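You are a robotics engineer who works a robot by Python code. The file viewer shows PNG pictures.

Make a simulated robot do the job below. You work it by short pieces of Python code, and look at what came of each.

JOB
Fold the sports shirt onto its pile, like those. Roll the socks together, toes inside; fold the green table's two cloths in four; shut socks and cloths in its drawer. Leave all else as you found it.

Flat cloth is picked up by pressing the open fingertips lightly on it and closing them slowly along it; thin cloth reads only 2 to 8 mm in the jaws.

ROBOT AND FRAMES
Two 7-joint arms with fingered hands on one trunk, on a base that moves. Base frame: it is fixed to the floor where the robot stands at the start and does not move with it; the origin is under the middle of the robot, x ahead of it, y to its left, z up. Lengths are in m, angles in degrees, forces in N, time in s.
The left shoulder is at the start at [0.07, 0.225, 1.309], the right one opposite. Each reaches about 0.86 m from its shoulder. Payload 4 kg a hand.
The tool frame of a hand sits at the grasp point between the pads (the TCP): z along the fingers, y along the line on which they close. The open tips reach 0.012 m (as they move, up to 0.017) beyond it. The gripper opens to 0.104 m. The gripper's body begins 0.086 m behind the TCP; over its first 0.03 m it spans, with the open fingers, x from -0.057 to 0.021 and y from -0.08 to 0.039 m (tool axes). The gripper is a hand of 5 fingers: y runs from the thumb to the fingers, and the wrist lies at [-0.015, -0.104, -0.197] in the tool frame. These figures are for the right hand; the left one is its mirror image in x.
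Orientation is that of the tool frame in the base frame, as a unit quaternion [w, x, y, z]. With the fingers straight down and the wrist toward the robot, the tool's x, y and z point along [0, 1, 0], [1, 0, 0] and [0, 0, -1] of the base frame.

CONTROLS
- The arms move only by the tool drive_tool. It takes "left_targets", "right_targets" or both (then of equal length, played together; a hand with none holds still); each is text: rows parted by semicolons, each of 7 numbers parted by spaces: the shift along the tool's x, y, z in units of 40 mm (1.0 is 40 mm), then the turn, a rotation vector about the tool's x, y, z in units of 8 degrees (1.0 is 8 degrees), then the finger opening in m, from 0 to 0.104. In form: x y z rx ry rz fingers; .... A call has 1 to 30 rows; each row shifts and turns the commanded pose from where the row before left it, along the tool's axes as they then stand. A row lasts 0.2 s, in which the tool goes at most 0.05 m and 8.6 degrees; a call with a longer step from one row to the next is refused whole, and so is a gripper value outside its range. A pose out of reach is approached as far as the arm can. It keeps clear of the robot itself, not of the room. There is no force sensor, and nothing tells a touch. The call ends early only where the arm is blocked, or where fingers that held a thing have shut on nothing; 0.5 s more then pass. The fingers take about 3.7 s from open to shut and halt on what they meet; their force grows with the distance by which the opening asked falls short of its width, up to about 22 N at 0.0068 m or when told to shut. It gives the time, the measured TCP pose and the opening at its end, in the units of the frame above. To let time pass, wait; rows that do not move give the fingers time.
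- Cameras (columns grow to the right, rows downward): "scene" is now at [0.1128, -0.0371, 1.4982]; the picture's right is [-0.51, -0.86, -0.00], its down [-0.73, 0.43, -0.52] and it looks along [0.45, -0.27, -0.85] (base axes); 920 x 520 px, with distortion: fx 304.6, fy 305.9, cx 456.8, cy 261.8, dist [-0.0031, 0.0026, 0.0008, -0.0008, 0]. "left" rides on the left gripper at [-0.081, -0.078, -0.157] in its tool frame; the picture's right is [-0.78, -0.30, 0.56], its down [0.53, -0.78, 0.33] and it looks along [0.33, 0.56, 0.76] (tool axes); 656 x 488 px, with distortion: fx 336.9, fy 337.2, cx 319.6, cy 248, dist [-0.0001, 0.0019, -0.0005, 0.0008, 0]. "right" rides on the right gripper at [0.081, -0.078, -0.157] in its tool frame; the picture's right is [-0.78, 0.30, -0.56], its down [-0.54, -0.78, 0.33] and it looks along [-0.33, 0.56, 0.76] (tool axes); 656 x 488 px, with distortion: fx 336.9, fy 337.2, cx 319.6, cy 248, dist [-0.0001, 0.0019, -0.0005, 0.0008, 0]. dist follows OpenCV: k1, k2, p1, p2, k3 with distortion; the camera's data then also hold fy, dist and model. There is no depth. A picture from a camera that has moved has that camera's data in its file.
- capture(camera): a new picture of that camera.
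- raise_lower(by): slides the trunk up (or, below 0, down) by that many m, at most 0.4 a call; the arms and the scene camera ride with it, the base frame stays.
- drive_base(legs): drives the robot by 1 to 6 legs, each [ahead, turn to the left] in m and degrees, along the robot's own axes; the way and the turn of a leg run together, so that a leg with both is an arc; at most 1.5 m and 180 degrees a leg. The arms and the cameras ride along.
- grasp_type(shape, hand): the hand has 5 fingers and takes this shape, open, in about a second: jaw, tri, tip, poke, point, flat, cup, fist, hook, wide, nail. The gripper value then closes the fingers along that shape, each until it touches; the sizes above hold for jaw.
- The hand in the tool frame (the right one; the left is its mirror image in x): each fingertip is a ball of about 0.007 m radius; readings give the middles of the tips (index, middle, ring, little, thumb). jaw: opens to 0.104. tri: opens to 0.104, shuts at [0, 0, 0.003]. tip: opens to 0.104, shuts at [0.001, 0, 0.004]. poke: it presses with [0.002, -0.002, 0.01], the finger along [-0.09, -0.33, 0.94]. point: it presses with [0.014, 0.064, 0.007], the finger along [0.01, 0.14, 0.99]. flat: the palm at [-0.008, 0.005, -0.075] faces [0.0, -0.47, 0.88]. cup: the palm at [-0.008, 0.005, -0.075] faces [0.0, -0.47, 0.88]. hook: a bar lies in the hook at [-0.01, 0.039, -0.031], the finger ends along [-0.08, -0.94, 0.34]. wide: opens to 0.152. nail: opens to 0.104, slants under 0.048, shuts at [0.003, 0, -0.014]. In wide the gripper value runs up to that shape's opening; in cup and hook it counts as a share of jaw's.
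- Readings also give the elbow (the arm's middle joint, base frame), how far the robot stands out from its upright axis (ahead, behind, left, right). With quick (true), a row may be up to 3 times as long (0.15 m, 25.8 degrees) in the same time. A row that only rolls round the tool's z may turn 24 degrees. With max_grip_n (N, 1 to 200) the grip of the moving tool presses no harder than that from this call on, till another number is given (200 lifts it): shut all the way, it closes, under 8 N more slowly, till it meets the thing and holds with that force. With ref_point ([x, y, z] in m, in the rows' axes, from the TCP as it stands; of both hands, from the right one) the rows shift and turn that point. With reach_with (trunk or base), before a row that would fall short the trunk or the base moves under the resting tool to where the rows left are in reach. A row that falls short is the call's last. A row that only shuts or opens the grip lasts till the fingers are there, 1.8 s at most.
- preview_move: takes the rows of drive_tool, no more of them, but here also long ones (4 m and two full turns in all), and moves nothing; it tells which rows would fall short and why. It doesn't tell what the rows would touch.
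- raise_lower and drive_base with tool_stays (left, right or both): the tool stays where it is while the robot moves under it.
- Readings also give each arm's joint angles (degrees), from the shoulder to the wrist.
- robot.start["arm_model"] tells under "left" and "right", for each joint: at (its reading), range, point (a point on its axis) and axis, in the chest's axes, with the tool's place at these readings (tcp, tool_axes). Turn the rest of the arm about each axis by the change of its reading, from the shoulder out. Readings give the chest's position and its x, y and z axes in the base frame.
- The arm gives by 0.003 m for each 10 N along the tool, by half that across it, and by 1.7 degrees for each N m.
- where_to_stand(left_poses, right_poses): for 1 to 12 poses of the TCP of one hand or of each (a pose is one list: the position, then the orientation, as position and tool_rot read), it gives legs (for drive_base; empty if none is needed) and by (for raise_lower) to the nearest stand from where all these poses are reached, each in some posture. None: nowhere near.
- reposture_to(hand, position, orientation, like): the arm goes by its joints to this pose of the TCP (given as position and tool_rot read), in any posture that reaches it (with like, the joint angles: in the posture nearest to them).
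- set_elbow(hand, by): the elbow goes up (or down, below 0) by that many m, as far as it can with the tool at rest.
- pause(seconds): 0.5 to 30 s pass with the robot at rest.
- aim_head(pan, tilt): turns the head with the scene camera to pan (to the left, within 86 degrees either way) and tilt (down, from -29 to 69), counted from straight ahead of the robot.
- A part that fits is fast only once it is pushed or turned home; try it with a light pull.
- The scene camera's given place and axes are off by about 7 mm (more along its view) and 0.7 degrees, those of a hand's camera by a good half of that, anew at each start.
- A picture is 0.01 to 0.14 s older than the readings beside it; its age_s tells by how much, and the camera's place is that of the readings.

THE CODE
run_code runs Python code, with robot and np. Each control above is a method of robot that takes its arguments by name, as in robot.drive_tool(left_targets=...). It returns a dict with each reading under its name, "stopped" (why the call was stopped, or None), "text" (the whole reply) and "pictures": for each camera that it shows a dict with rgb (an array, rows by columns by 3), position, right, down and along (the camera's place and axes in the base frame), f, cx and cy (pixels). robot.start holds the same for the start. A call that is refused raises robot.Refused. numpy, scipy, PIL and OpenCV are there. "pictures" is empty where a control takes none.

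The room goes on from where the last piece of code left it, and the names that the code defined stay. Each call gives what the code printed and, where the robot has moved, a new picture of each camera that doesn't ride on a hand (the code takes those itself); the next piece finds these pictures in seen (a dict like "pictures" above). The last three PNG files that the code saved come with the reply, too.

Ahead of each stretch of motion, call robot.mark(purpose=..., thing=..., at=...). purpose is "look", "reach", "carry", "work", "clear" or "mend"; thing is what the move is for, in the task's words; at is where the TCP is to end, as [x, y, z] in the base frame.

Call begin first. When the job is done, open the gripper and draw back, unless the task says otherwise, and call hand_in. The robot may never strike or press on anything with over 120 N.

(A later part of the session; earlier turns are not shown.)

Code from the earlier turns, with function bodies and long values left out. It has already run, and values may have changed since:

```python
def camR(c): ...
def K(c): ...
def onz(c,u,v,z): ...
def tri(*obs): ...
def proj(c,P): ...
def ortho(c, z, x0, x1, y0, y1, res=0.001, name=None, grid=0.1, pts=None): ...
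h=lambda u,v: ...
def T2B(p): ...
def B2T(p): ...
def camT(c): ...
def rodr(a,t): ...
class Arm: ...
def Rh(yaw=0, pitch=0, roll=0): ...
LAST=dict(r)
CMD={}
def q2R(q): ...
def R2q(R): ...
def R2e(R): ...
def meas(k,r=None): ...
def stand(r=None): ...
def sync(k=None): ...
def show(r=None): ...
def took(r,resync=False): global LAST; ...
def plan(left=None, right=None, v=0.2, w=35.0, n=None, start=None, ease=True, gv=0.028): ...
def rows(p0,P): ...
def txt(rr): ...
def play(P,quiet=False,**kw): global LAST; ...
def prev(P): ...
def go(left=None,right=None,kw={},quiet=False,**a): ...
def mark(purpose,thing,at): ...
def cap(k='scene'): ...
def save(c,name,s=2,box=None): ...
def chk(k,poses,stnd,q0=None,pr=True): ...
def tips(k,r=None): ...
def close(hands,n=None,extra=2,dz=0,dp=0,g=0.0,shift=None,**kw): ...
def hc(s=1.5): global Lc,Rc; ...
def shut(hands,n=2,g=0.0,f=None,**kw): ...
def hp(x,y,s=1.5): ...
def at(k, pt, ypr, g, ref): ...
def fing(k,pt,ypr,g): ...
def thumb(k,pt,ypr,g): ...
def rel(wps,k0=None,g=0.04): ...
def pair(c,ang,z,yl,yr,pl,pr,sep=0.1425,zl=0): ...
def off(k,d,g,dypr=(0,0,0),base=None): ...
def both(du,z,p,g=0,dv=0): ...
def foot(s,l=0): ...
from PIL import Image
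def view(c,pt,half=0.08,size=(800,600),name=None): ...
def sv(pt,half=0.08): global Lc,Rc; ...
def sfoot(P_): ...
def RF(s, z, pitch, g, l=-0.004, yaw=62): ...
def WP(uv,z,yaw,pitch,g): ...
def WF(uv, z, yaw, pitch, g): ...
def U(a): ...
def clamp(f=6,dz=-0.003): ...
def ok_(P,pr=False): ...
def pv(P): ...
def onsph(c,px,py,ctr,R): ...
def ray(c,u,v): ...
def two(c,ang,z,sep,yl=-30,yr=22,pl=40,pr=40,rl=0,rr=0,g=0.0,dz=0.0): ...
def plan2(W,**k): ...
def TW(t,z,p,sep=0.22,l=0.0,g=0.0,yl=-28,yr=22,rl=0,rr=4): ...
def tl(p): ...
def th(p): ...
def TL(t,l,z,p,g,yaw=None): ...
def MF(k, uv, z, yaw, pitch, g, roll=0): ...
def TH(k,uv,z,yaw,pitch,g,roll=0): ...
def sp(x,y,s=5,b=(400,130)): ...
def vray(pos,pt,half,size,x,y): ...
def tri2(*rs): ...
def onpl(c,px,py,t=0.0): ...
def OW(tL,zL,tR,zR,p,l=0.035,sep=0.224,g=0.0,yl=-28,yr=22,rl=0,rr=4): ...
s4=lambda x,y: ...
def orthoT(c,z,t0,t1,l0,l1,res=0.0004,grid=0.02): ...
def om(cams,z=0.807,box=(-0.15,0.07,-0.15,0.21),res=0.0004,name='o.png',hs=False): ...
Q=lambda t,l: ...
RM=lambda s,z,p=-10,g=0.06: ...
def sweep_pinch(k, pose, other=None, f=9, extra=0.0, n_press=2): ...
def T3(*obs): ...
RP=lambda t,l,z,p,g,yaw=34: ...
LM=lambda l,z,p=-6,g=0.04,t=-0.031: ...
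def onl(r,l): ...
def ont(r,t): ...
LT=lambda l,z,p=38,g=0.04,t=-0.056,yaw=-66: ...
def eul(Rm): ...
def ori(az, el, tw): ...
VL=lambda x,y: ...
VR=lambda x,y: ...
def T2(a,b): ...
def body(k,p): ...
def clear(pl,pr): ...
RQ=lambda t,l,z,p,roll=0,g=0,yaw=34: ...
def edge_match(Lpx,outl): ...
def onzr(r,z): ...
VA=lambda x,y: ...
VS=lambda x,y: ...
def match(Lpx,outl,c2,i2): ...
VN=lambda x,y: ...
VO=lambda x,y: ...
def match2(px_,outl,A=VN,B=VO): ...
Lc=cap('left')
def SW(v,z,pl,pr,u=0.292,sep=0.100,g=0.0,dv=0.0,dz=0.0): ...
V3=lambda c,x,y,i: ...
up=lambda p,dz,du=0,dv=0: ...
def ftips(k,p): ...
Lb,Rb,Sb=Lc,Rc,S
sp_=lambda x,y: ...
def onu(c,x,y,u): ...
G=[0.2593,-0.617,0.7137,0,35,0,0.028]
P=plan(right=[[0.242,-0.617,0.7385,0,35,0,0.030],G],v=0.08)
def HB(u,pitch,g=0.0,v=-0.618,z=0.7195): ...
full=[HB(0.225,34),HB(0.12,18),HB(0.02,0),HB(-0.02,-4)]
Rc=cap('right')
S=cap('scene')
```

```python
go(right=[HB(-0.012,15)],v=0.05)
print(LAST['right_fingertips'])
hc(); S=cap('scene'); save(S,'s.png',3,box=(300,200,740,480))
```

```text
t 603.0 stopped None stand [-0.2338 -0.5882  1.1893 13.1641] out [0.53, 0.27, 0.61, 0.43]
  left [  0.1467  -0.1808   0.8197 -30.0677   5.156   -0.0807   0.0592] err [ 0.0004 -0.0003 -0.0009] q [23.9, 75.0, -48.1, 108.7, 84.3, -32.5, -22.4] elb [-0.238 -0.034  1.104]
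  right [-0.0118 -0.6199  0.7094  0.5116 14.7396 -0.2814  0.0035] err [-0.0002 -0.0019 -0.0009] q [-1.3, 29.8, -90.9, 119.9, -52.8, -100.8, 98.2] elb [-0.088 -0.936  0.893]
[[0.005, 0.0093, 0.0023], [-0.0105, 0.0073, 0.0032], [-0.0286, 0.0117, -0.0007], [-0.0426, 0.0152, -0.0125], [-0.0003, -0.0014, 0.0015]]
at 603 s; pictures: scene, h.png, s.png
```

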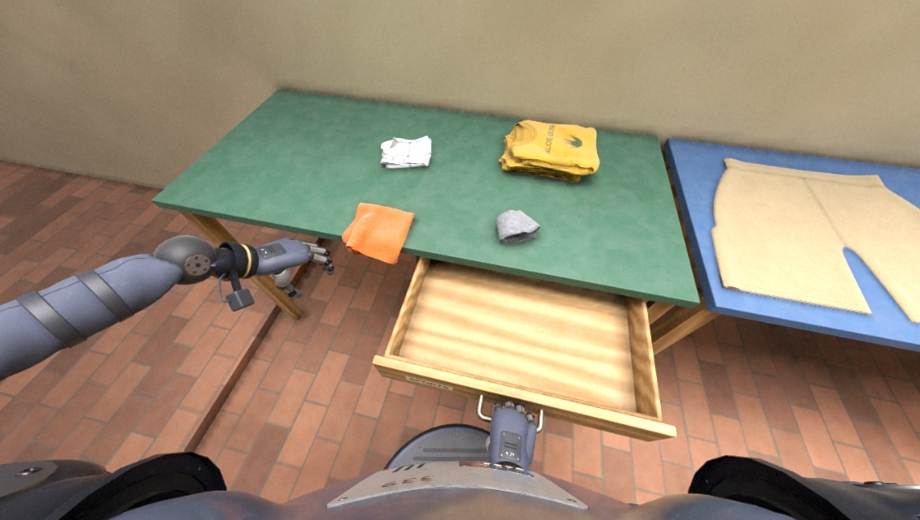

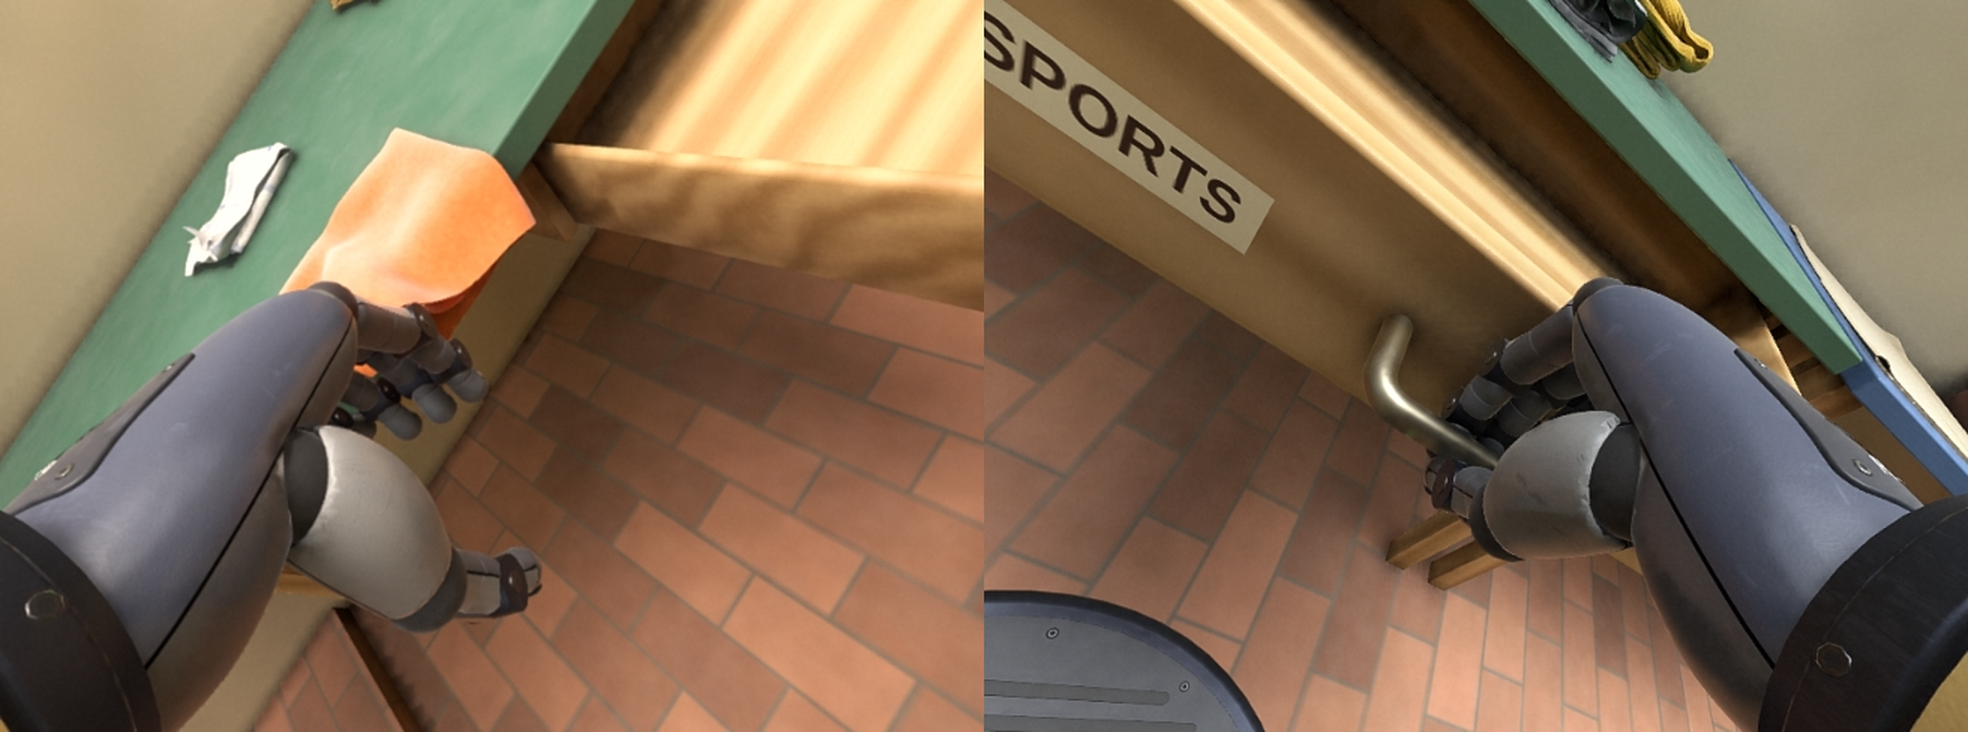

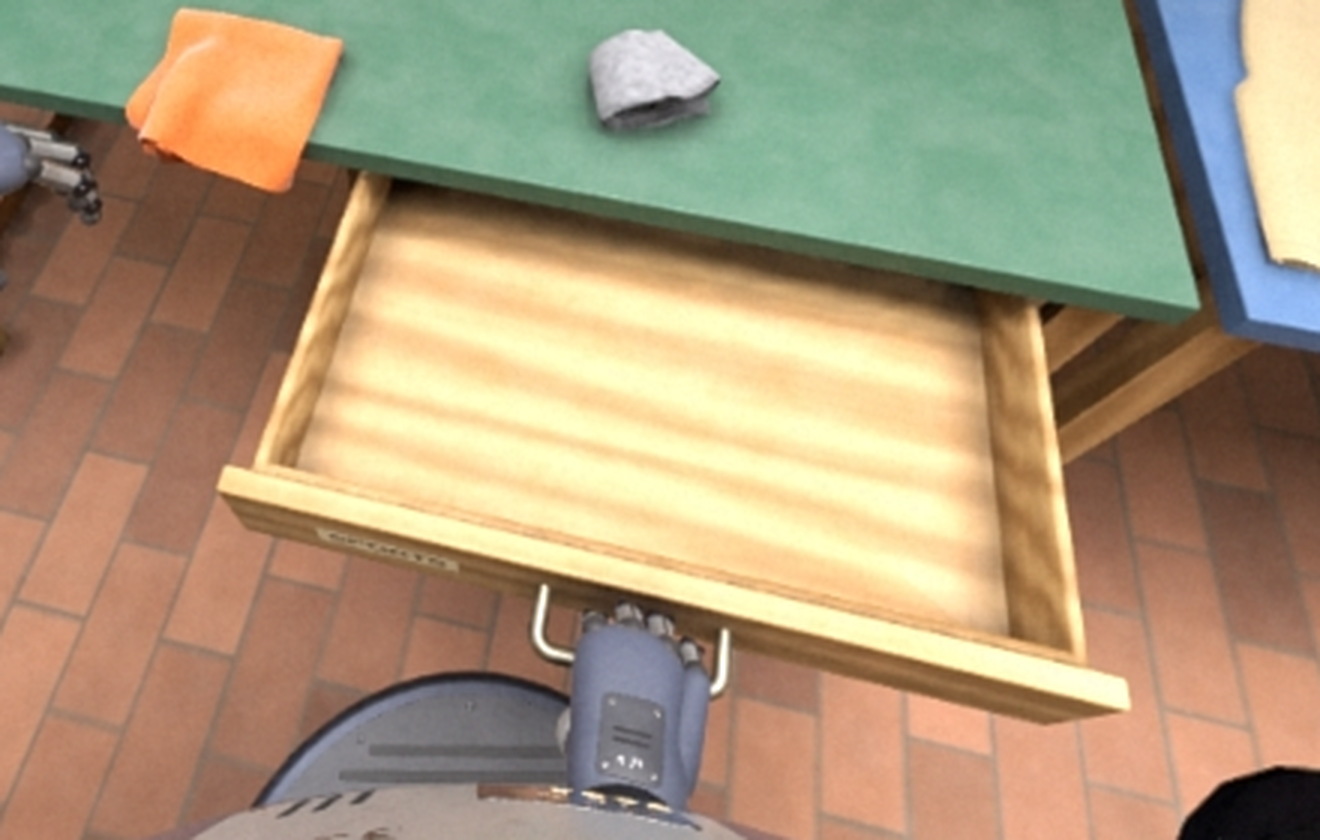

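```python
sq=lambda x,y:(S,300+(x+.5)/3-.5,200+(y+.5)/3-.5)
def onv(c,x,y,v):
    o,d=ray(c,x,y); return (o+d*(v-o[1])/d[1]).round(4)
print('front corners',[onz(*sq(x,y),0.767).round(3) for x,y in ((219,490),(226,466),(1128,710),(1127,680))])
for zt in (0.75,0.76):
  print(zt,'wall tops inner L',[onz(*sq(x,y),zt).round(3) for x,y in ((268,460),(370,178))],'R',[onz(*sq(x,y),zt).round(3) for x,y in ((1074,650),(1032,310))],'front inner',onz(*sq(650,553),zt).round(3))
for zf in (0.675,0.685,0.695):
  print(zf,'floor L',[onz(*sq(x,y),zf).round(3) for x,y in ((299,465),(385,200))],'R',[onz(*sq(x,y),zf).round(3) for x,y in ((1007,630),(978,300))])
print('Lc side wall outer top/bottom',[onv(*hp(x,y),-0.372) for x,y in ((700,167),(900,190),(700,250),(900,293))])
# orange overhang points from the two earlier side views
VLb=lambda x,y:vray(Lb['position'],(0.27,-0.26,0.80),0.10,(900,700),x,y)
VRb=lambda x,y:vray(Rb['position'],(0.27,-0.25,0.80),0.10,(900,700),x-900,y)
print('spine near corner',tri2(VLb(661,466),VRb(1603,593)))
print('folded corner',tri2(VLb(586,57),VRb(1812,180)))
for u_ in (0.28,0.288):
    o,d=VRb(1165,463); print('bottom layer corner',(o+d*(u_-o[0])/d[0]).round(4))
for nm,(x,y) in dict(l3=(1121,379),hump=(1155,280),l2=(1103,310),mid=(1400,500)).items():
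    o,d=VRb(x,y); print(nm,[(o+d*(u_-o[0])/d[0]).round(4) for u_ in (0.26,0.275)])
```

```text
front corners [array([ 0.031, -0.353,  0.767]), array([ 0.047, -0.351,  0.767]), array([ 0.034, -0.923,  0.767]), array([ 0.05 , -0.925,  0.767])]
0.75 wall tops inner L [array([ 0.062, -0.372,  0.75 ]), array([ 0.31 , -0.371,  0.75 ])] R [array([ 0.065, -0.905,  0.75 ]), array([ 0.308, -0.907,  0.75 ])] front inner [ 0.061 -0.64   0.75 ]
0.76 wall tops inner L [array([ 0.059, -0.375,  0.76 ]), array([ 0.303, -0.374,  0.76 ])] R [array([ 0.062, -0.9  ,  0.76 ]), array([ 0.301, -0.901,  0.76 ])] front inner [ 0.059 -0.639  0.76 ]
0.675 floor L [array([ 0.084, -0.375,  0.675]), array([ 0.338, -0.37 ,  0.675])] R [array([ 0.088, -0.902,  0.675]), array([ 0.356, -0.903,  0.675])]
0.685 floor L [array([ 0.081, -0.378,  0.685]), array([ 0.332, -0.373,  0.685])] R [array([ 0.085, -0.897,  0.685]), array([ 0.35 , -0.898,  0.685])]
0.695 floor L [array([ 0.079, -0.38 ,  0.695]), array([ 0.326, -0.375,  0.695])] R [array([ 0.082, -0.892,  0.695]), array([ 0.343, -0.893,  0.695])]
Lc side wall outer top/bottom [array([ 0.1923, -0.372 ,  0.7477]), array([ 0.1003, -0.372 ,  0.7455]), array([ 0.2187, -0.372 ,  0.6592]), array([ 0.0996, -0.372 ,  0.6613])]
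spine near corner (array([ 0.2693, -0.3132,  0.757 ]), [0.0007, 0.0007])
folded corner (array([ 0.3754, -0.3237,  0.8197]), [0.0017, 0.0017])
bottom layer corner [ 0.28  -0.191  0.749]
bottom layer corner [ 0.288  -0.1853  0.7432]
l3 [array([ 0.26  , -0.194 ,  0.7833]), array([ 0.275 , -0.1827,  0.7735])]
hump [array([ 0.26  , -0.2054,  0.8115]), array([ 0.275 , -0.1947,  0.8031])]
l2 [array([ 0.26  , -0.1902,  0.8005]), array([ 0.275 , -0.1787,  0.7916])]
mid [array([ 0.26  , -0.2679,  0.7717]), array([ 0.275 , -0.2605,  0.7612])]
at 603 s; pictures: none, as the robot has not moved
```

```python
def TT(k,p,yaw,pitch,roll,g): return TH(k,p[:2],p[2],yaw,pitch,g,roll)
sc=[TT('left',p,0,pt,-25,g) for p,pt,g in (((0.24,-0.19,0.735),75,0.07),((0.303,-0.215,0.733),78,0.07),((0.283,-0.215,0.743),78,0.07),((0.266,-0.212,0.762),75,0.07),((0.260,-0.21,0.785),70,0.06),((0.277,-0.212,0.793),65,0.04))]
for st in (stand(),np.r_[stand()[:2],1.13,13.16]):
    print(st); chk('left',np.round(sc,3),st)
for p in sc[:3]: print({n:np.round(v[0],3).tolist() for n,v in body('left',p).items() if n in('idx','pip','thenar','wrist','cam','lit')})
WR=[[-0.015,-0.618,0.7105,0,15,0,0.026],[-0.022,-0.618,0.745,0,14,0,0.028],[-0.015,-0.612,0.795,0,5,0,0.035],[0.07,-0.55,0.85,5,15,10,0.045],[0.16,-0.43,0.885,10,35,20,0.05]]
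P=plan(right=WR,v=0.2,w=40); print(len(P['right']),pv(P))
```

```text
[-0.2338 -0.5882  1.1893 13.1641]
left [  0.249  -0.189   0.777   0.     75.    -25.   ] err 0.000 0.0 d 0.601 [  15.    5.   37.   48.  114.  -83. -116.] elb [-0.13 -0.29  0.88]
left [  0.309  -0.214   0.776   0.     78.    -25.   ] err 0.000 0.0 d 0.631 [  29.    5.   46.   28.  104.  -88. -127.] elb [-0.06 -0.27  0.91]
left [  0.289  -0.214   0.786   0.     78.    -25.   ] err 0.000 0.0 d 0.613 [  23.    1.   44.   41.  106.  -86. -121.] elb [-0.08 -0.3   0.89]
left [  0.275  -0.211   0.804   0.     75.    -25.   ] err 0.000 0.0 d 0.584 [  16.    0.   38.   56.  109.  -80. -111.] elb [-0.12 -0.32  0.88]
left [  0.27   -0.209   0.822   0.     70.    -25.   ] err 0.000 0.0 d 0.554 [  11.    1.   33.   68.  109.  -71. -102.] elb [-0.14 -0.32  0.87]
left [  0.286  -0.211   0.82    0.     65.    -25.   ] err 0.000 0.0 d 0.549 [ 11.   2.  29.  69. 106. -66. -97.] elb [-0.14 -0.31  0.87]
[-0.2338 -0.5882  1.13   13.16  ]
left [  0.249  -0.189   0.777   0.     75.    -25.   ] err 0.000 0.0 d 0.557 [  10.    4.   33.   67.  116.  -75. -104.] elb [-0.15 -0.31  0.81]
left [  0.309  -0.214   0.776   0.     78.    -25.   ] err 0.000 0.0 d 0.587 [  20.   -0.   36.   55.  110.  -78. -112.] elb [-0.09 -0.31  0.83]
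left [  0.289  -0.214   0.786   0.     78.    -25.   ] err 0.000 0.0 d 0.569 [  16.   -1.   35.   62.  112.  -76. -108.] elb [-0.11 -0.32  0.82]
left [  0.275  -0.211   0.804   0.     75.    -25.   ] err 0.000 0.0 d 0.541 [  11.    0.   32.   72.  112.  -71. -101.] elb [-0.14 -0.32  0.81]
left [  0.27   -0.209   0.822   0.     70.    -25.   ] err 0.000 0.0 d 0.512 [  8.   2.  28.  81. 109. -64. -91.] elb [-0.16 -0.32  0.81]
left [  0.286  -0.211   0.82    0.     65.    -25.   ] err 0.000 0.0 d 0.509 [  9.   5.  24.  82. 106. -59. -86.] elb [-0.16 -0.3   0.81]
{'cam': [0.058, -0.196, 0.748], 'wrist': [0.055, -0.092, 0.721], 'pip': [0.225, -0.177, 0.839], 'idx': [0.26, -0.196, 0.818], 'lit': [0.264, -0.143, 0.818], 'thenar': [0.183, -0.163, 0.741]}
{'cam': [0.12, -0.221, 0.736], 'wrist': [0.119, -0.117, 0.71], 'pip': [0.282, -0.202, 0.836], 'idx': [0.319, -0.221, 0.816], 'lit': [0.323, -0.168, 0.817], 'thenar': [0.245, -0.188, 0.736]}
{'cam': [0.1, -0.221, 0.746], 'wrist': [0.099, -0.117, 0.72], 'pip': [0.262, -0.202, 0.846], 'idx': [0.299, -0.221, 0.826], 'lit': [0.303, -0.168, 0.827], 'thenar': [0.225, -0.188, 0.746]}
["right hand would fall short: row 8, 9, 10 (row 8: the arm would meet the robot's body; short by 0.011 m and 2.0 degrees; another posture of the arm reaches the last pose; with reach_with the robot looks for a place from which the "]
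16 False
at 603 s; pictures: scene
```

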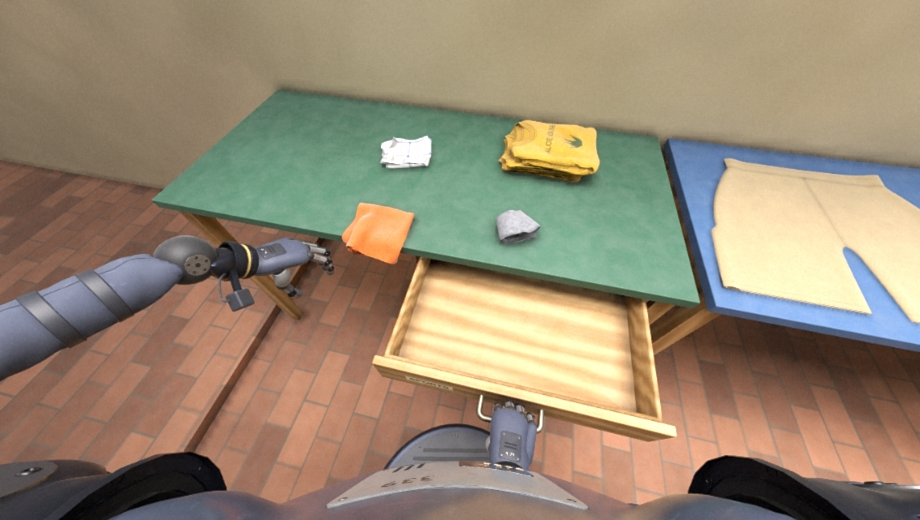

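```python
WR=[[-0.015,-0.618,0.7105,0,15,0,0.026],[-0.022,-0.618,0.745,0,15,0,0.028],[-0.014,-0.618,0.785,0,16,0,0.03],[0.035,-0.605,0.805,0,20,3,0.035],[0.11,-0.54,0.83,4,28,10,0.045],[0.17,-0.44,0.865,10,38,20,0.055]]
L0=CMD['left']; pre=TT('left',(0.225,-0.185,0.74),0,72,-25,0.10)
print(np.round(pre,3))
fr=[0.12,0.22,0.35,0.5,0.75,1.0]
WL=[list(L0+(np.array(pre)-L0)*a) for a in fr]
P=plan(left=WL,right=WR,v=0.2,w=40); print(len(P['right']),pv(P))
print(min(clear(a,b)[0][0][0] for a,b in zip(P['left'],P['right'])))
for p in P['right']: print(np.round(p,3),ftips('right',p)[:,2].min())
```

```text
[  0.24   -0.184   0.796   0.     72.    -25.      0.1  ]
16 True
0.232
[-0.012 -0.618  0.71   0.    15.     0.     0.003] 0.705
[-0.012 -0.618  0.71   0.    15.     0.     0.008] 0.7043
[-0.012 -0.618  0.71   0.    15.     0.     0.015] 0.7035
[-0.013 -0.618  0.71   0.    15.     0.     0.02 ] 0.7028
[-0.014 -0.618  0.71   0.    15.     0.     0.024] 0.7024
[-0.017 -0.618  0.716  0.    15.     0.     0.027] 0.7078
[-0.021 -0.618  0.757  0.    15.099  0.     0.029] 0.7483
[-0.012 -0.618  0.787  0.    16.154  0.03   0.03 ] 0.7777
[ 0.024 -0.609  0.801  0.    19.038  2.203  0.034] 0.7905
[ 0.057 -0.593  0.812  0.457 22.053  4.69   0.038] 0.7994
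[ 0.086 -0.567  0.821  2.165 25.073  7.324  0.042] 0.8063
[ 0.111 -0.539  0.83   4.082 28.151 10.14   0.045] 0.8135
[ 0.133 -0.51   0.841  5.843 31.273 13.125  0.049] 0.8218
[ 0.152 -0.478  0.852  7.748 34.447 16.298  0.052] 0.8306
[ 0.165 -0.452  0.861  9.266 36.863 18.798  0.054] 0.8376
[ 0.17  -0.44   0.865 10.    38.    20.     0.055] 0.8409
at 603 s; pictures: scene
```

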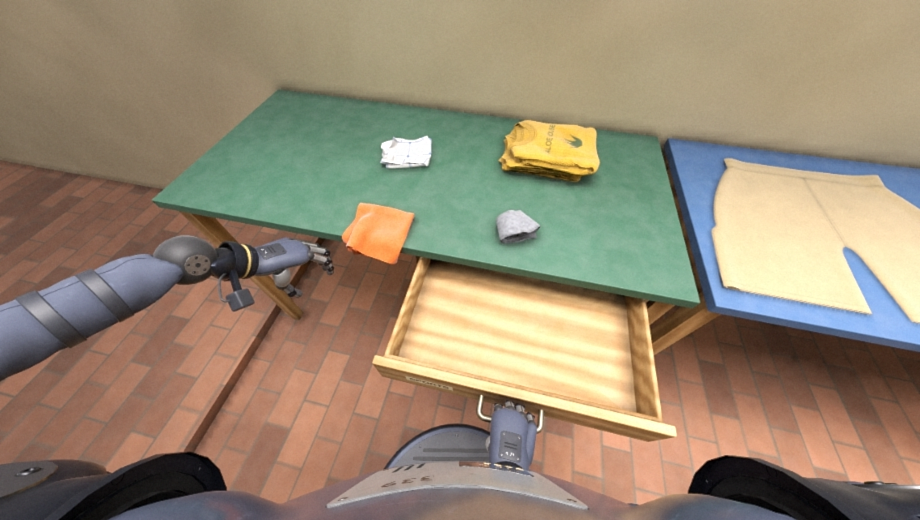

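```python
pre=TT('left',(0.212,-0.18,0.74),0,72,-25,0.10)
mark('clear','drawer',WR[-1])
go(right=[WR[0]],v=0.05,quiet=True)
L0=CMD['left']; fr=[0.12,0.25,0.42,0.7,1.0]
WL=[list(L0+(np.array(pre)-L0)*a) for a in fr]
P=plan(left=WL,right=WR[1:],v=0.15,w=35); assert pv(P)
mark('reach','orange cloth',pre)
play(P)
hc(); S=cap('scene')
Image.fromarray(np.hstack([view(Lc,(0.275,-0.25,0.785),0.10,(900,700)),view(Rc,(0.275,-0.25,0.785),0.10,(900,700))])).save('v.png')
print(Lc['position'],Rc['position'])
```

```text
t 609.2 stopped None stand [-0.2339 -0.5882  1.1893 13.1641] out [0.59, 0.27, 0.5, 0.38]
  left [  0.2281  -0.1799   0.7951   0.0736  72.0174 -25.1382   0.0981] err [ 0.0008 -0.0011 -0.0009] q [3.9, 17.1, 12.7, 60.4, 141.1, -67.6, -116.4] elb [-0.2   -0.245  0.877]
  right [ 0.1697 -0.44    0.8639 10.1834 37.8433 19.525   0.0538] err [-0.0003 -0.     -0.0011] q [11.8, 17.9, -69.5, 119.0, -50.3, -67.3, 82.4] elb [-0.025 -0.856  0.878]
[ 0.0364 -0.1877  0.7748] [-0.0009 -0.4467  0.9543]
at 609 s; pictures: scene, h.png, v.png
```

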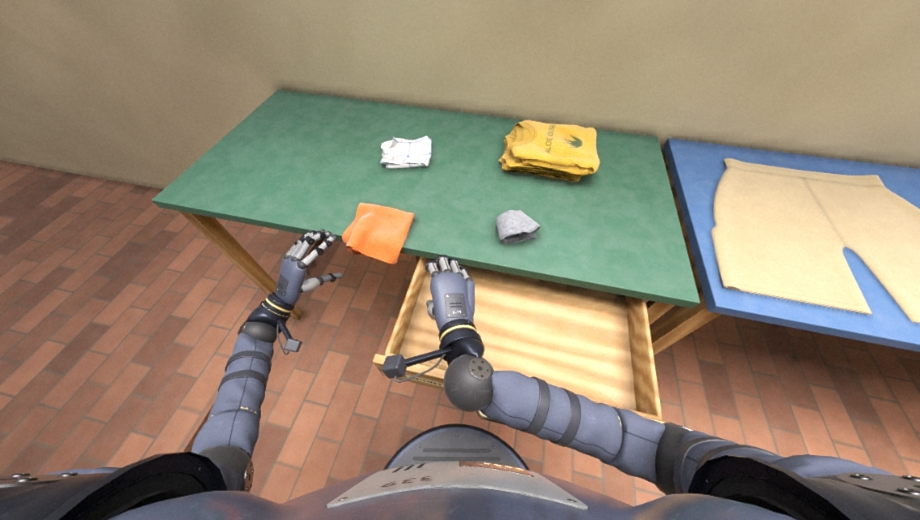

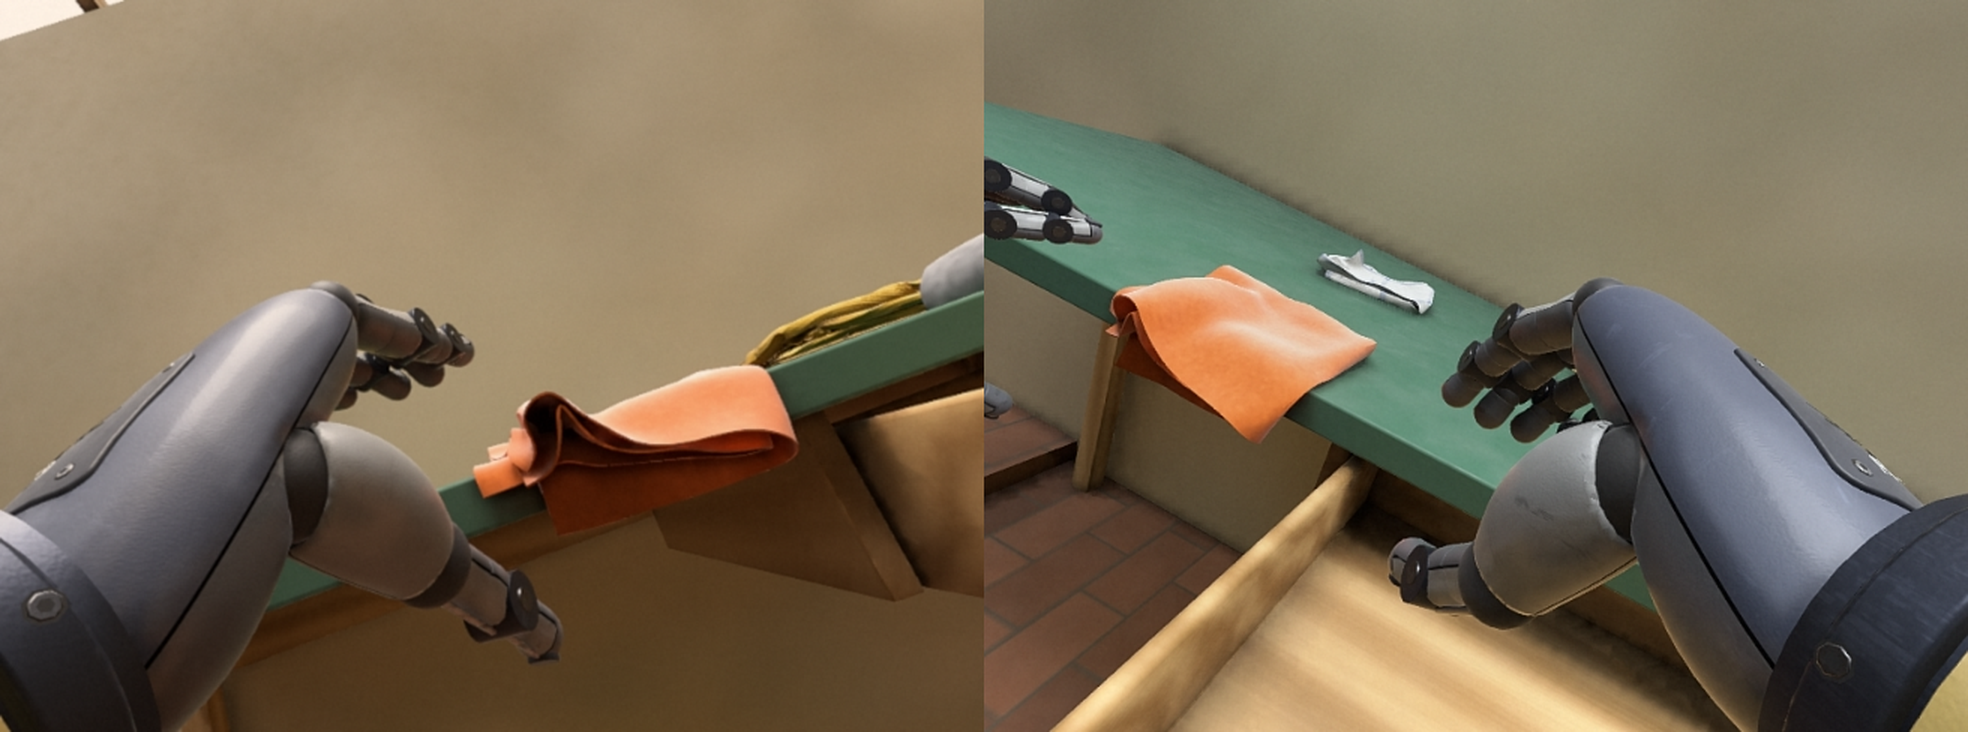

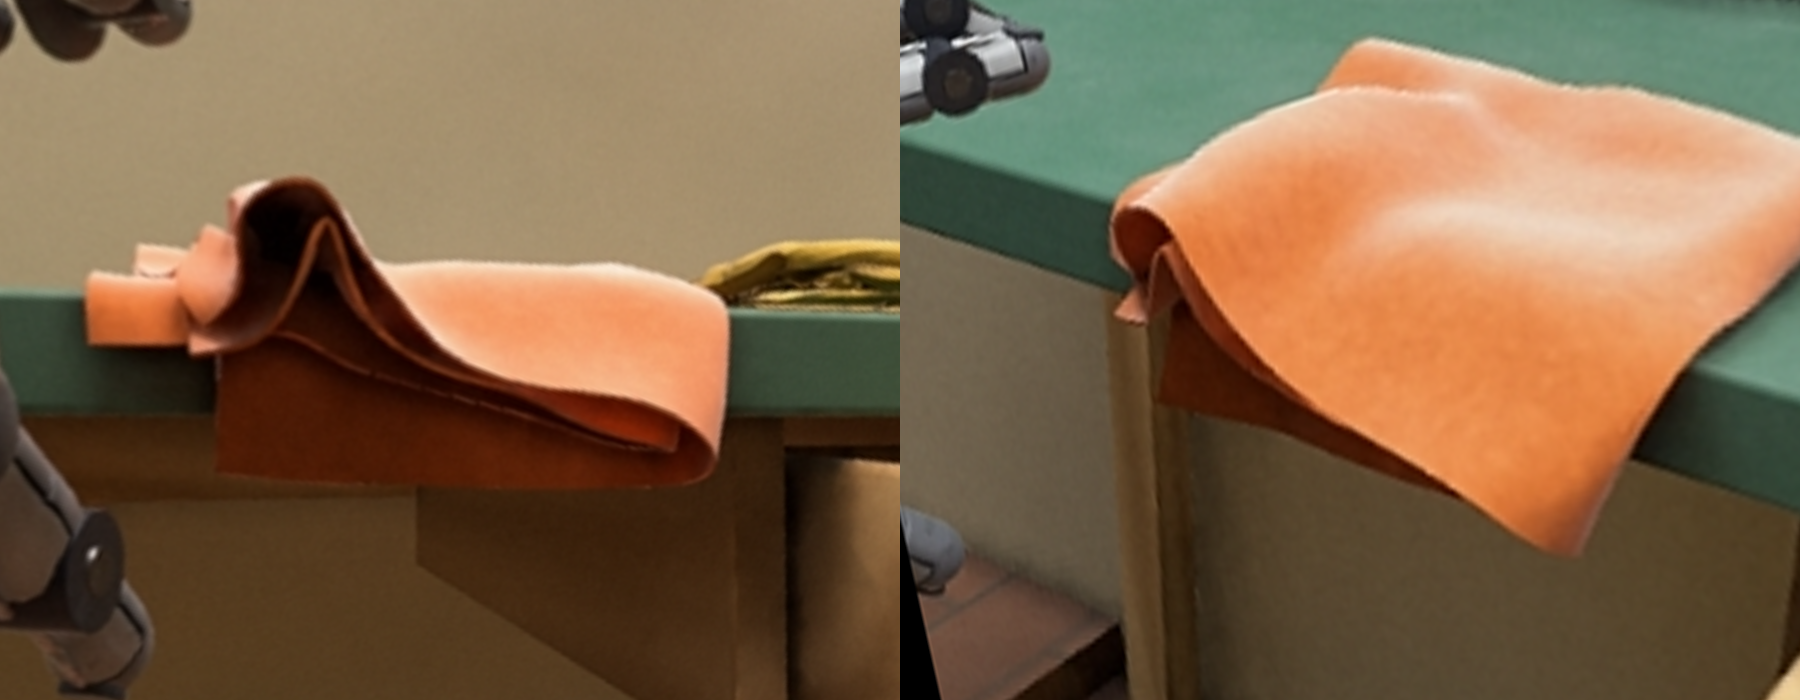

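```python
A_=lambda x,y,c=Lc:vray(c['position'],(0.275,-0.25,0.785),0.10,(900,700),x,y)
B_=lambda x,y,c=Rc:vray(c['position'],(0.275,-0.25,0.785),0.10,(900,700),x-900,y)
print('L1 corner',tri2(A_(217,471),B_(1159,403)))
print('L3 corner',tri2(A_(190,353),B_(1114,318)))
print('L3 peak',tri2(A_(327,217),B_(1167,247)))
print('L4 hump',tri2(A_(300,178),B_(1142,206)))
print('spine',tri2(A_(716,455),B_(1578,552)))
def atu(r,u): o,d=r; return (o+d*(u-o[0])/d[0]).round(4)
print('L2 corner',[atu(A_(88,343),u) for u in (0.275,0.285)],'L2 bump',[atu(A_(285,333),u) for u in (0.26,0.27)],'inner spine',atu(A_(675,450),0.272))
print('table edge',atu(A_(20,294),0.293),atu(A_(20,418),0.293),atu(A_(880,310),0.293))
print('L4 edge mid',[ (atu(A_(480,365),u)) for u in (0.255,0.265)])
print(LAST['left_fingertips'])
```

```text
L1 corner (array([ 0.2669, -0.1992,  0.7595]), [0.0002, 0.0002])
L3 corner (array([ 0.2596, -0.1933,  0.7832]), [0.0, 0.0])
L3 peak (array([ 0.2513, -0.2188,  0.81  ]), [0.0003, 0.0003])
L4 hump (array([ 0.2508, -0.2131,  0.8178]), [0.0009, 0.0009])
spine (array([ 0.2685, -0.3122,  0.7603]), [0.0012, 0.0012])
L2 corner [array([ 0.275 , -0.1734,  0.7856]), array([ 0.285 , -0.1728,  0.7861])] L2 bump [array([ 0.26  , -0.2119,  0.7874]), array([ 0.27 , -0.213,  0.788])] inner spine [ 0.272  -0.3029  0.7623]
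table edge [ 0.293  -0.1581  0.7969] [ 0.293  -0.1585  0.77  ] [ 0.293  -0.3731  0.7977]
L4 edge mid [array([ 0.255 , -0.2511,  0.7811]), array([ 0.265 , -0.254 ,  0.7814])]
[[-0.0062, 0.0566, 0.0038], [0.0117, 0.0579, 0.0038], [0.0275, 0.0583, 0.0002], [0.0433, 0.0562, -0.0188], [0.0001, -0.058, 0.0028]]
at 609 s; pictures: none, as the robot has not moved
```

```python
W=[TT('left',p,0,pt,-28,g) for p,pt,g in (((0.25,-0.212,0.738),72,0.096),((0.285,-0.226,0.741),73,0.088),((0.279,-0.226,0.750),73,0.080),((0.270,-0.226,0.761),72,0.068),((0.264,-0.226,0.774),71,0.058),((0.263,-0.226,0.788),68,0.048),((0.272,-0.226,0.797),64,0.040))]
for w in W: print(np.round(w,3),ftips('left',w)[[0,2]].round(3).tolist())
P=plan(left=W,v=0.06); print(len(P['left']),pv(P))
print(min(clear(a,CMD['right'])[0][0][0] for a in P['left']))
```

```text
[  0.265  -0.211   0.792   0.     72.    -28.      0.096] [[0.283, -0.218, 0.844], [0.295, -0.185, 0.84]]
[  0.298  -0.225   0.792   0.     73.    -28.      0.088] [[0.314, -0.232, 0.84], [0.326, -0.199, 0.836]]
[  0.291  -0.225   0.797   0.     73.    -28.      0.08 ] [[0.305, -0.232, 0.841], [0.317, -0.199, 0.838]]
[  0.28   -0.225   0.802   0.     72.    -28.      0.068] [[0.294, -0.232, 0.84], [0.306, -0.199, 0.836]]
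[  0.274  -0.225   0.81    0.     71.    -28.      0.058] [[0.286, -0.232, 0.844], [0.298, -0.199, 0.839]]
[  0.273  -0.225   0.819   0.     68.    -28.      0.048] [[0.285, -0.232, 0.847], [0.297, -0.199, 0.842]]
[  0.282  -0.225   0.823   0.     64.    -28.      0.04 ] [[0.295, -0.232, 0.847], [0.306, -0.199, 0.842]]
18 True
0.192
at 609 s; pictures: scene
```

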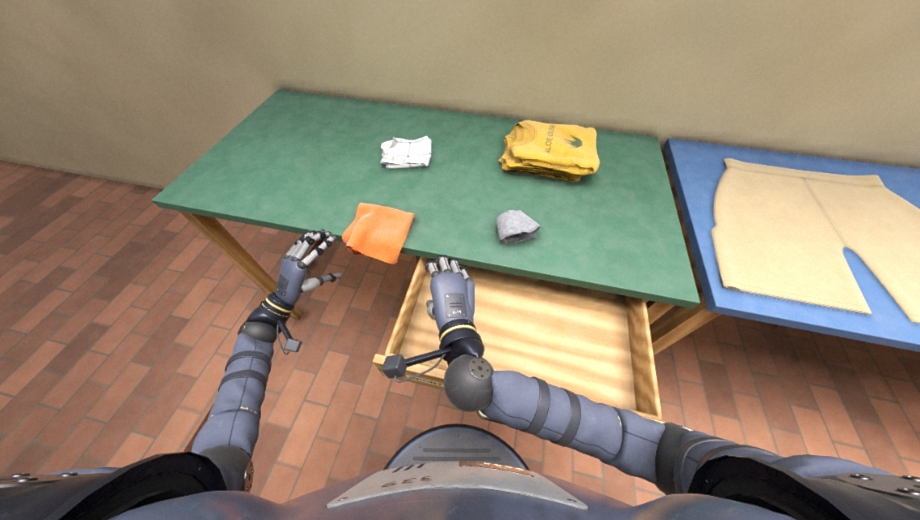

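```python
mark('reach','orange cloth',W[-1])
play(P)
hc()
PT=(0.265,-0.25,0.80)
Image.fromarray(np.hstack([view(Lc,PT,0.10,(900,700)),view(Rc,PT,0.10,(900,700))])).save('v.png')
print(tips('left'))
```

```text
t 613.2 stopped None stand [-0.2341 -0.5879  1.1894 13.1641] out [0.62, 0.27, 0.45, 0.38]
  left [  0.2822  -0.2251   0.8221   0.2823  64.1003 -28.4328   0.0406] err [ 0.0003 -0.0005 -0.0012] q [6.3, 17.2, 4.9, 70.5, 133.8, -52.1, -103.6] elb [-0.186 -0.244  0.879]
  right [ 0.1696 -0.4407  0.864  10.1834 37.8433 19.525   0.0538] err [-0.0004 -0.0007 -0.001 ] q [11.8, 18.0, -69.4, 119.1, -50.3, -67.3, 82.5] elb [-0.025 -0.857  0.878]
[[ 0.2939 -0.2318  0.8447]
 [ 0.3011 -0.2165  0.8426]
 [ 0.3029 -0.2017  0.8372]
 [ 0.302  -0.1816  0.8399]
 [ 0.2728 -0.2276  0.7961]]
at 613 s; pictures: scene, h.png, v.png
```

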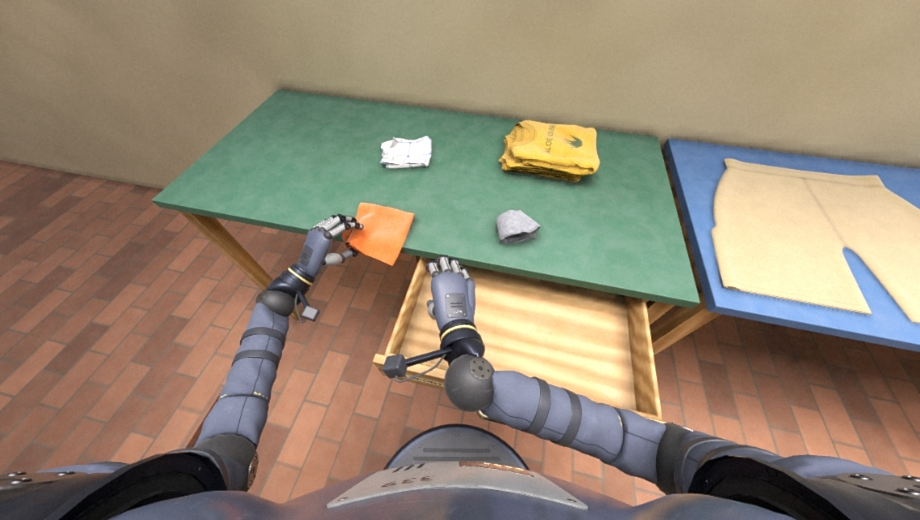

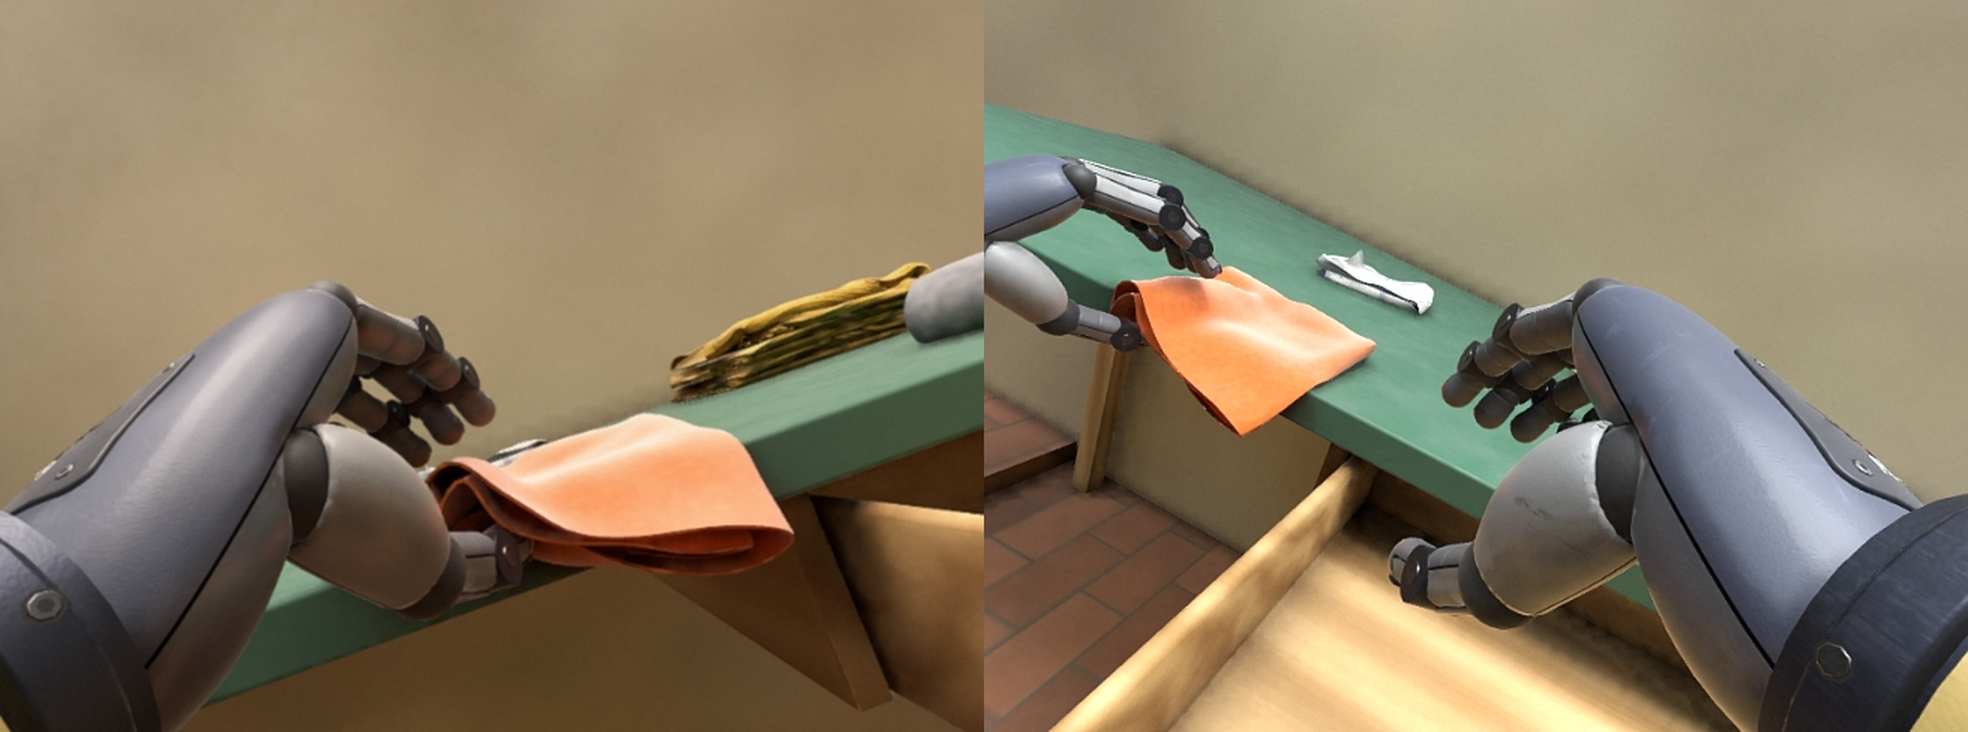

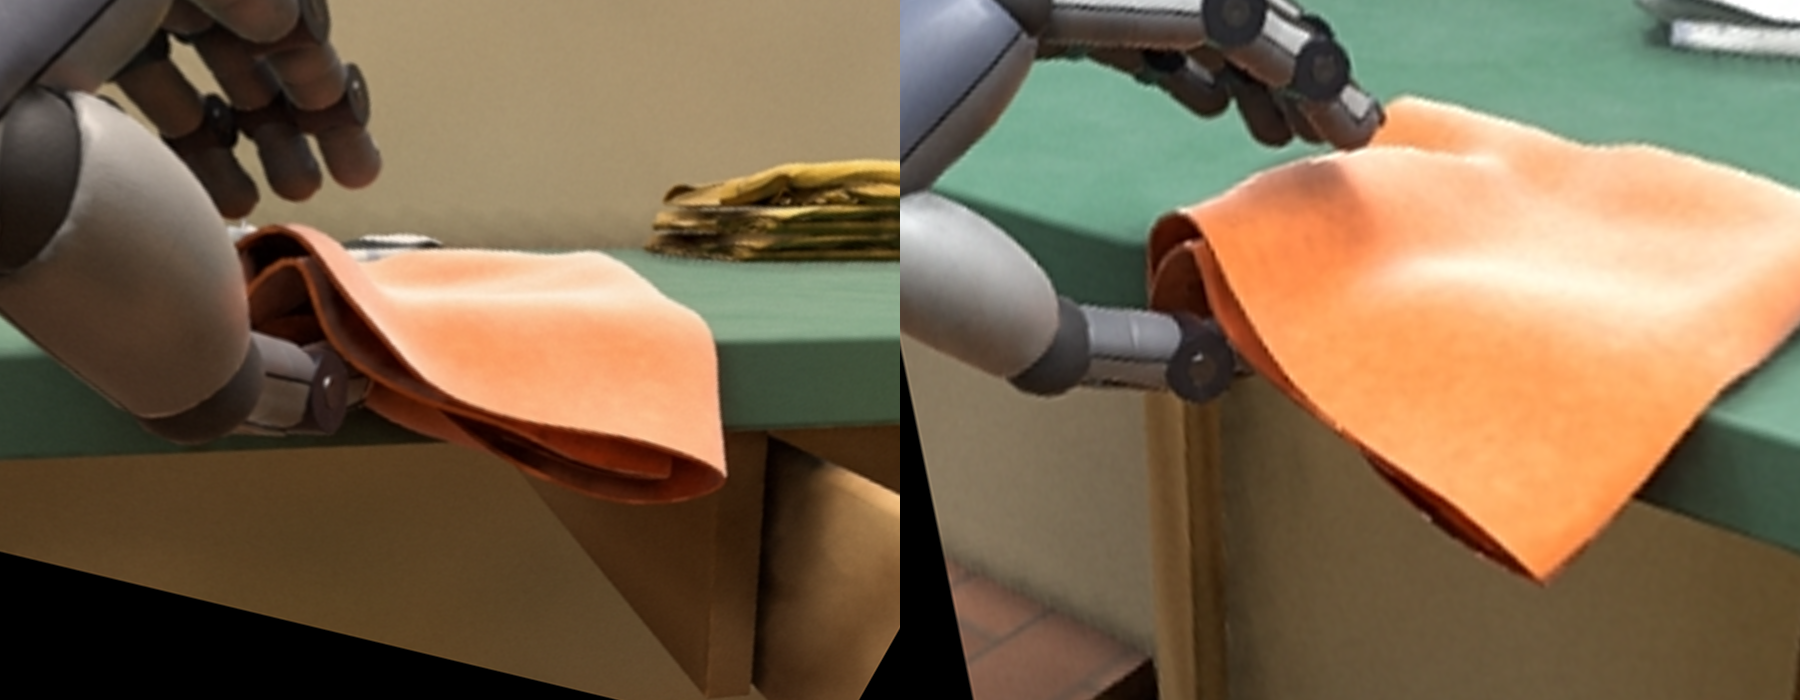

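```python
S=cap('scene')
Image.fromarray(np.hstack([view(Lc,(0.27,-0.232,0.797),0.04,(700,700)),view(Rc,(0.27,-0.23,0.797),0.045,(700,700)),view(S,(0.27,-0.22,0.80),0.07,(600,700))])).save('v.png')
print(Lc['position'])
```

```text
[ 0.0894 -0.2226  0.8286]
at 613 s; pictures: v.png
```

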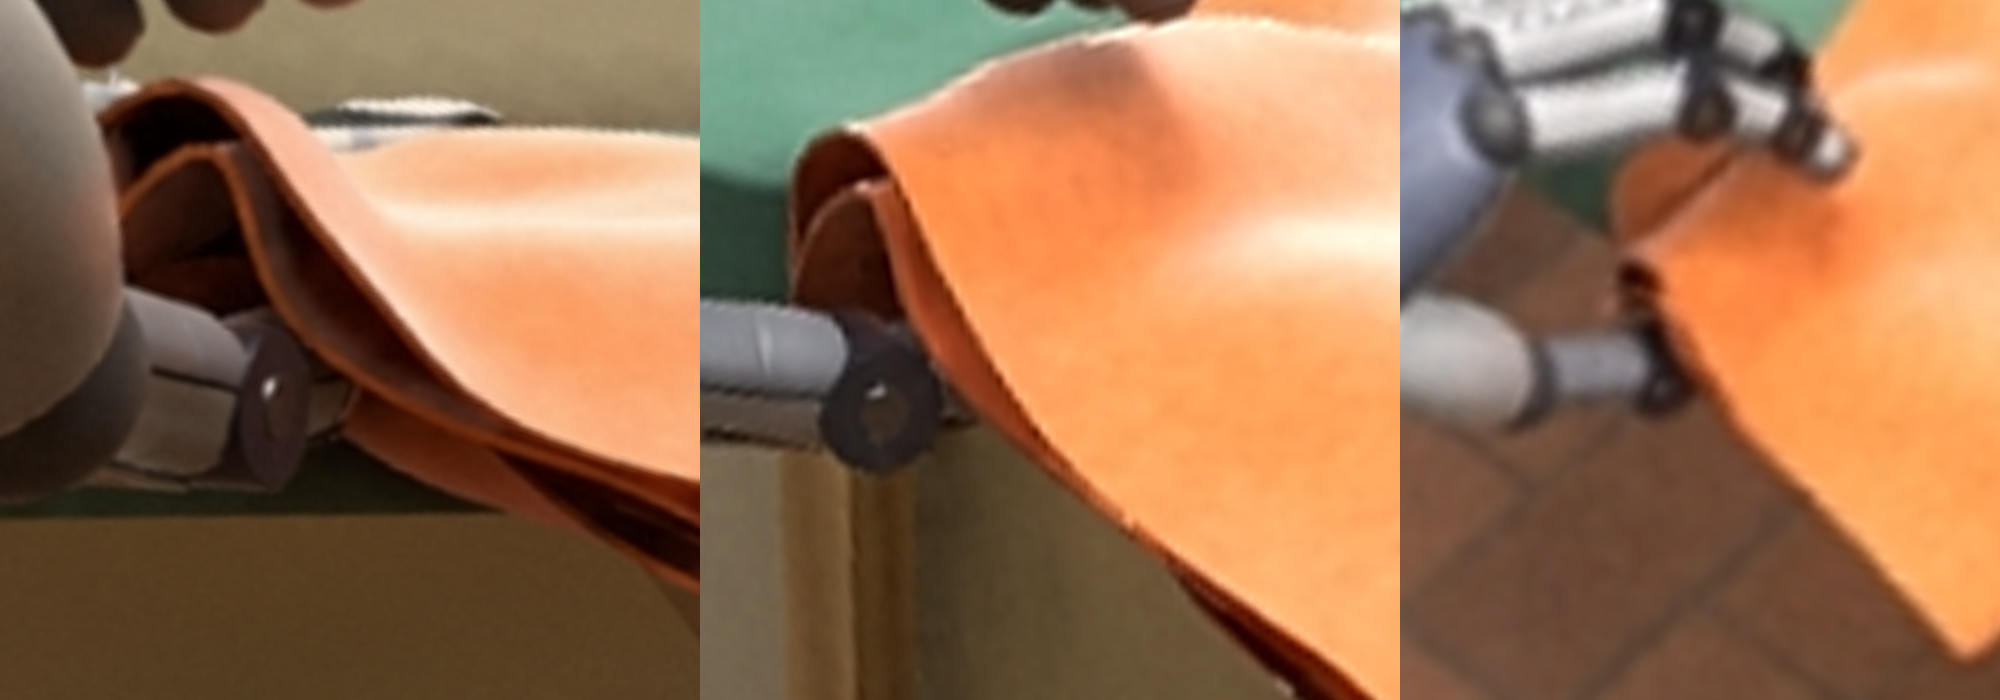

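```python
W=[TT('left',p,0,pt,rl,g) for p,pt,rl,g in (((0.246,-0.228,0.792),66,-28,0.052),((0.230,-0.245,0.766),73,-28,0.072),((0.243,-0.272,0.736),80,-28,0.090),((0.293,-0.286,0.736),82,-28,0.090),((0.288,-0.286,0.747),82,-29,0.084),((0.280,-0.285,0.759),81,-30,0.073),((0.274,-0.283,0.775),79,-32,0.060),((0.272,-0.279,0.795),74,-34,0.046))]
for w in W: print(np.round(w,3),ftips('left',w)[[0,2]].round(3).tolist(),np.round(body('left',w)['cam'][0],3))
P=plan(left=W,v=0.08); print(len(P['left']),pv(P))
print(min(clear(a,CMD['right'])[0][0][0] for a in P['left']))
```

```text
[  0.257  -0.227   0.824   0.     66.    -28.      0.052] [[0.272, -0.234, 0.854], [0.283, -0.201, 0.849]] [ 0.064 -0.224  0.825]
[  0.24   -0.244   0.809   0.     73.    -28.      0.072] [[0.254, -0.251, 0.85], [0.266, -0.218, 0.846]] [ 0.049 -0.241  0.786]
[  0.25   -0.271   0.789   0.     80.    -28.      0.09 ] [[0.26, -0.278, 0.84], [0.272, -0.245, 0.838]] [ 0.062 -0.268  0.743]
[  0.298  -0.285   0.789   0.     82.    -28.      0.09 ] [[0.306, -0.292, 0.84], [0.319, -0.259, 0.838]] [ 0.112 -0.282  0.736]
[  0.292  -0.285   0.797   0.     82.    -29.      0.084] [[0.3, -0.292, 0.845], [0.313, -0.26, 0.843]] [ 0.107 -0.279  0.744]
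[  0.284  -0.284   0.803   0.     81.    -30.      0.073] [[0.292, -0.291, 0.846], [0.306, -0.259, 0.844]] [ 0.098 -0.275  0.754]
[  0.279  -0.281   0.813   0.     79.    -32.      0.06 ] [[0.286, -0.289, 0.849], [0.301, -0.257, 0.846]] [ 0.091 -0.267  0.77 ]
[  0.278  -0.277   0.825   0.     74.    -34.      0.046] [[0.287, -0.285, 0.854], [0.302, -0.254, 0.85]] [ 0.088 -0.257  0.799]
22 True
0.153
at 613 s; pictures: scene
```

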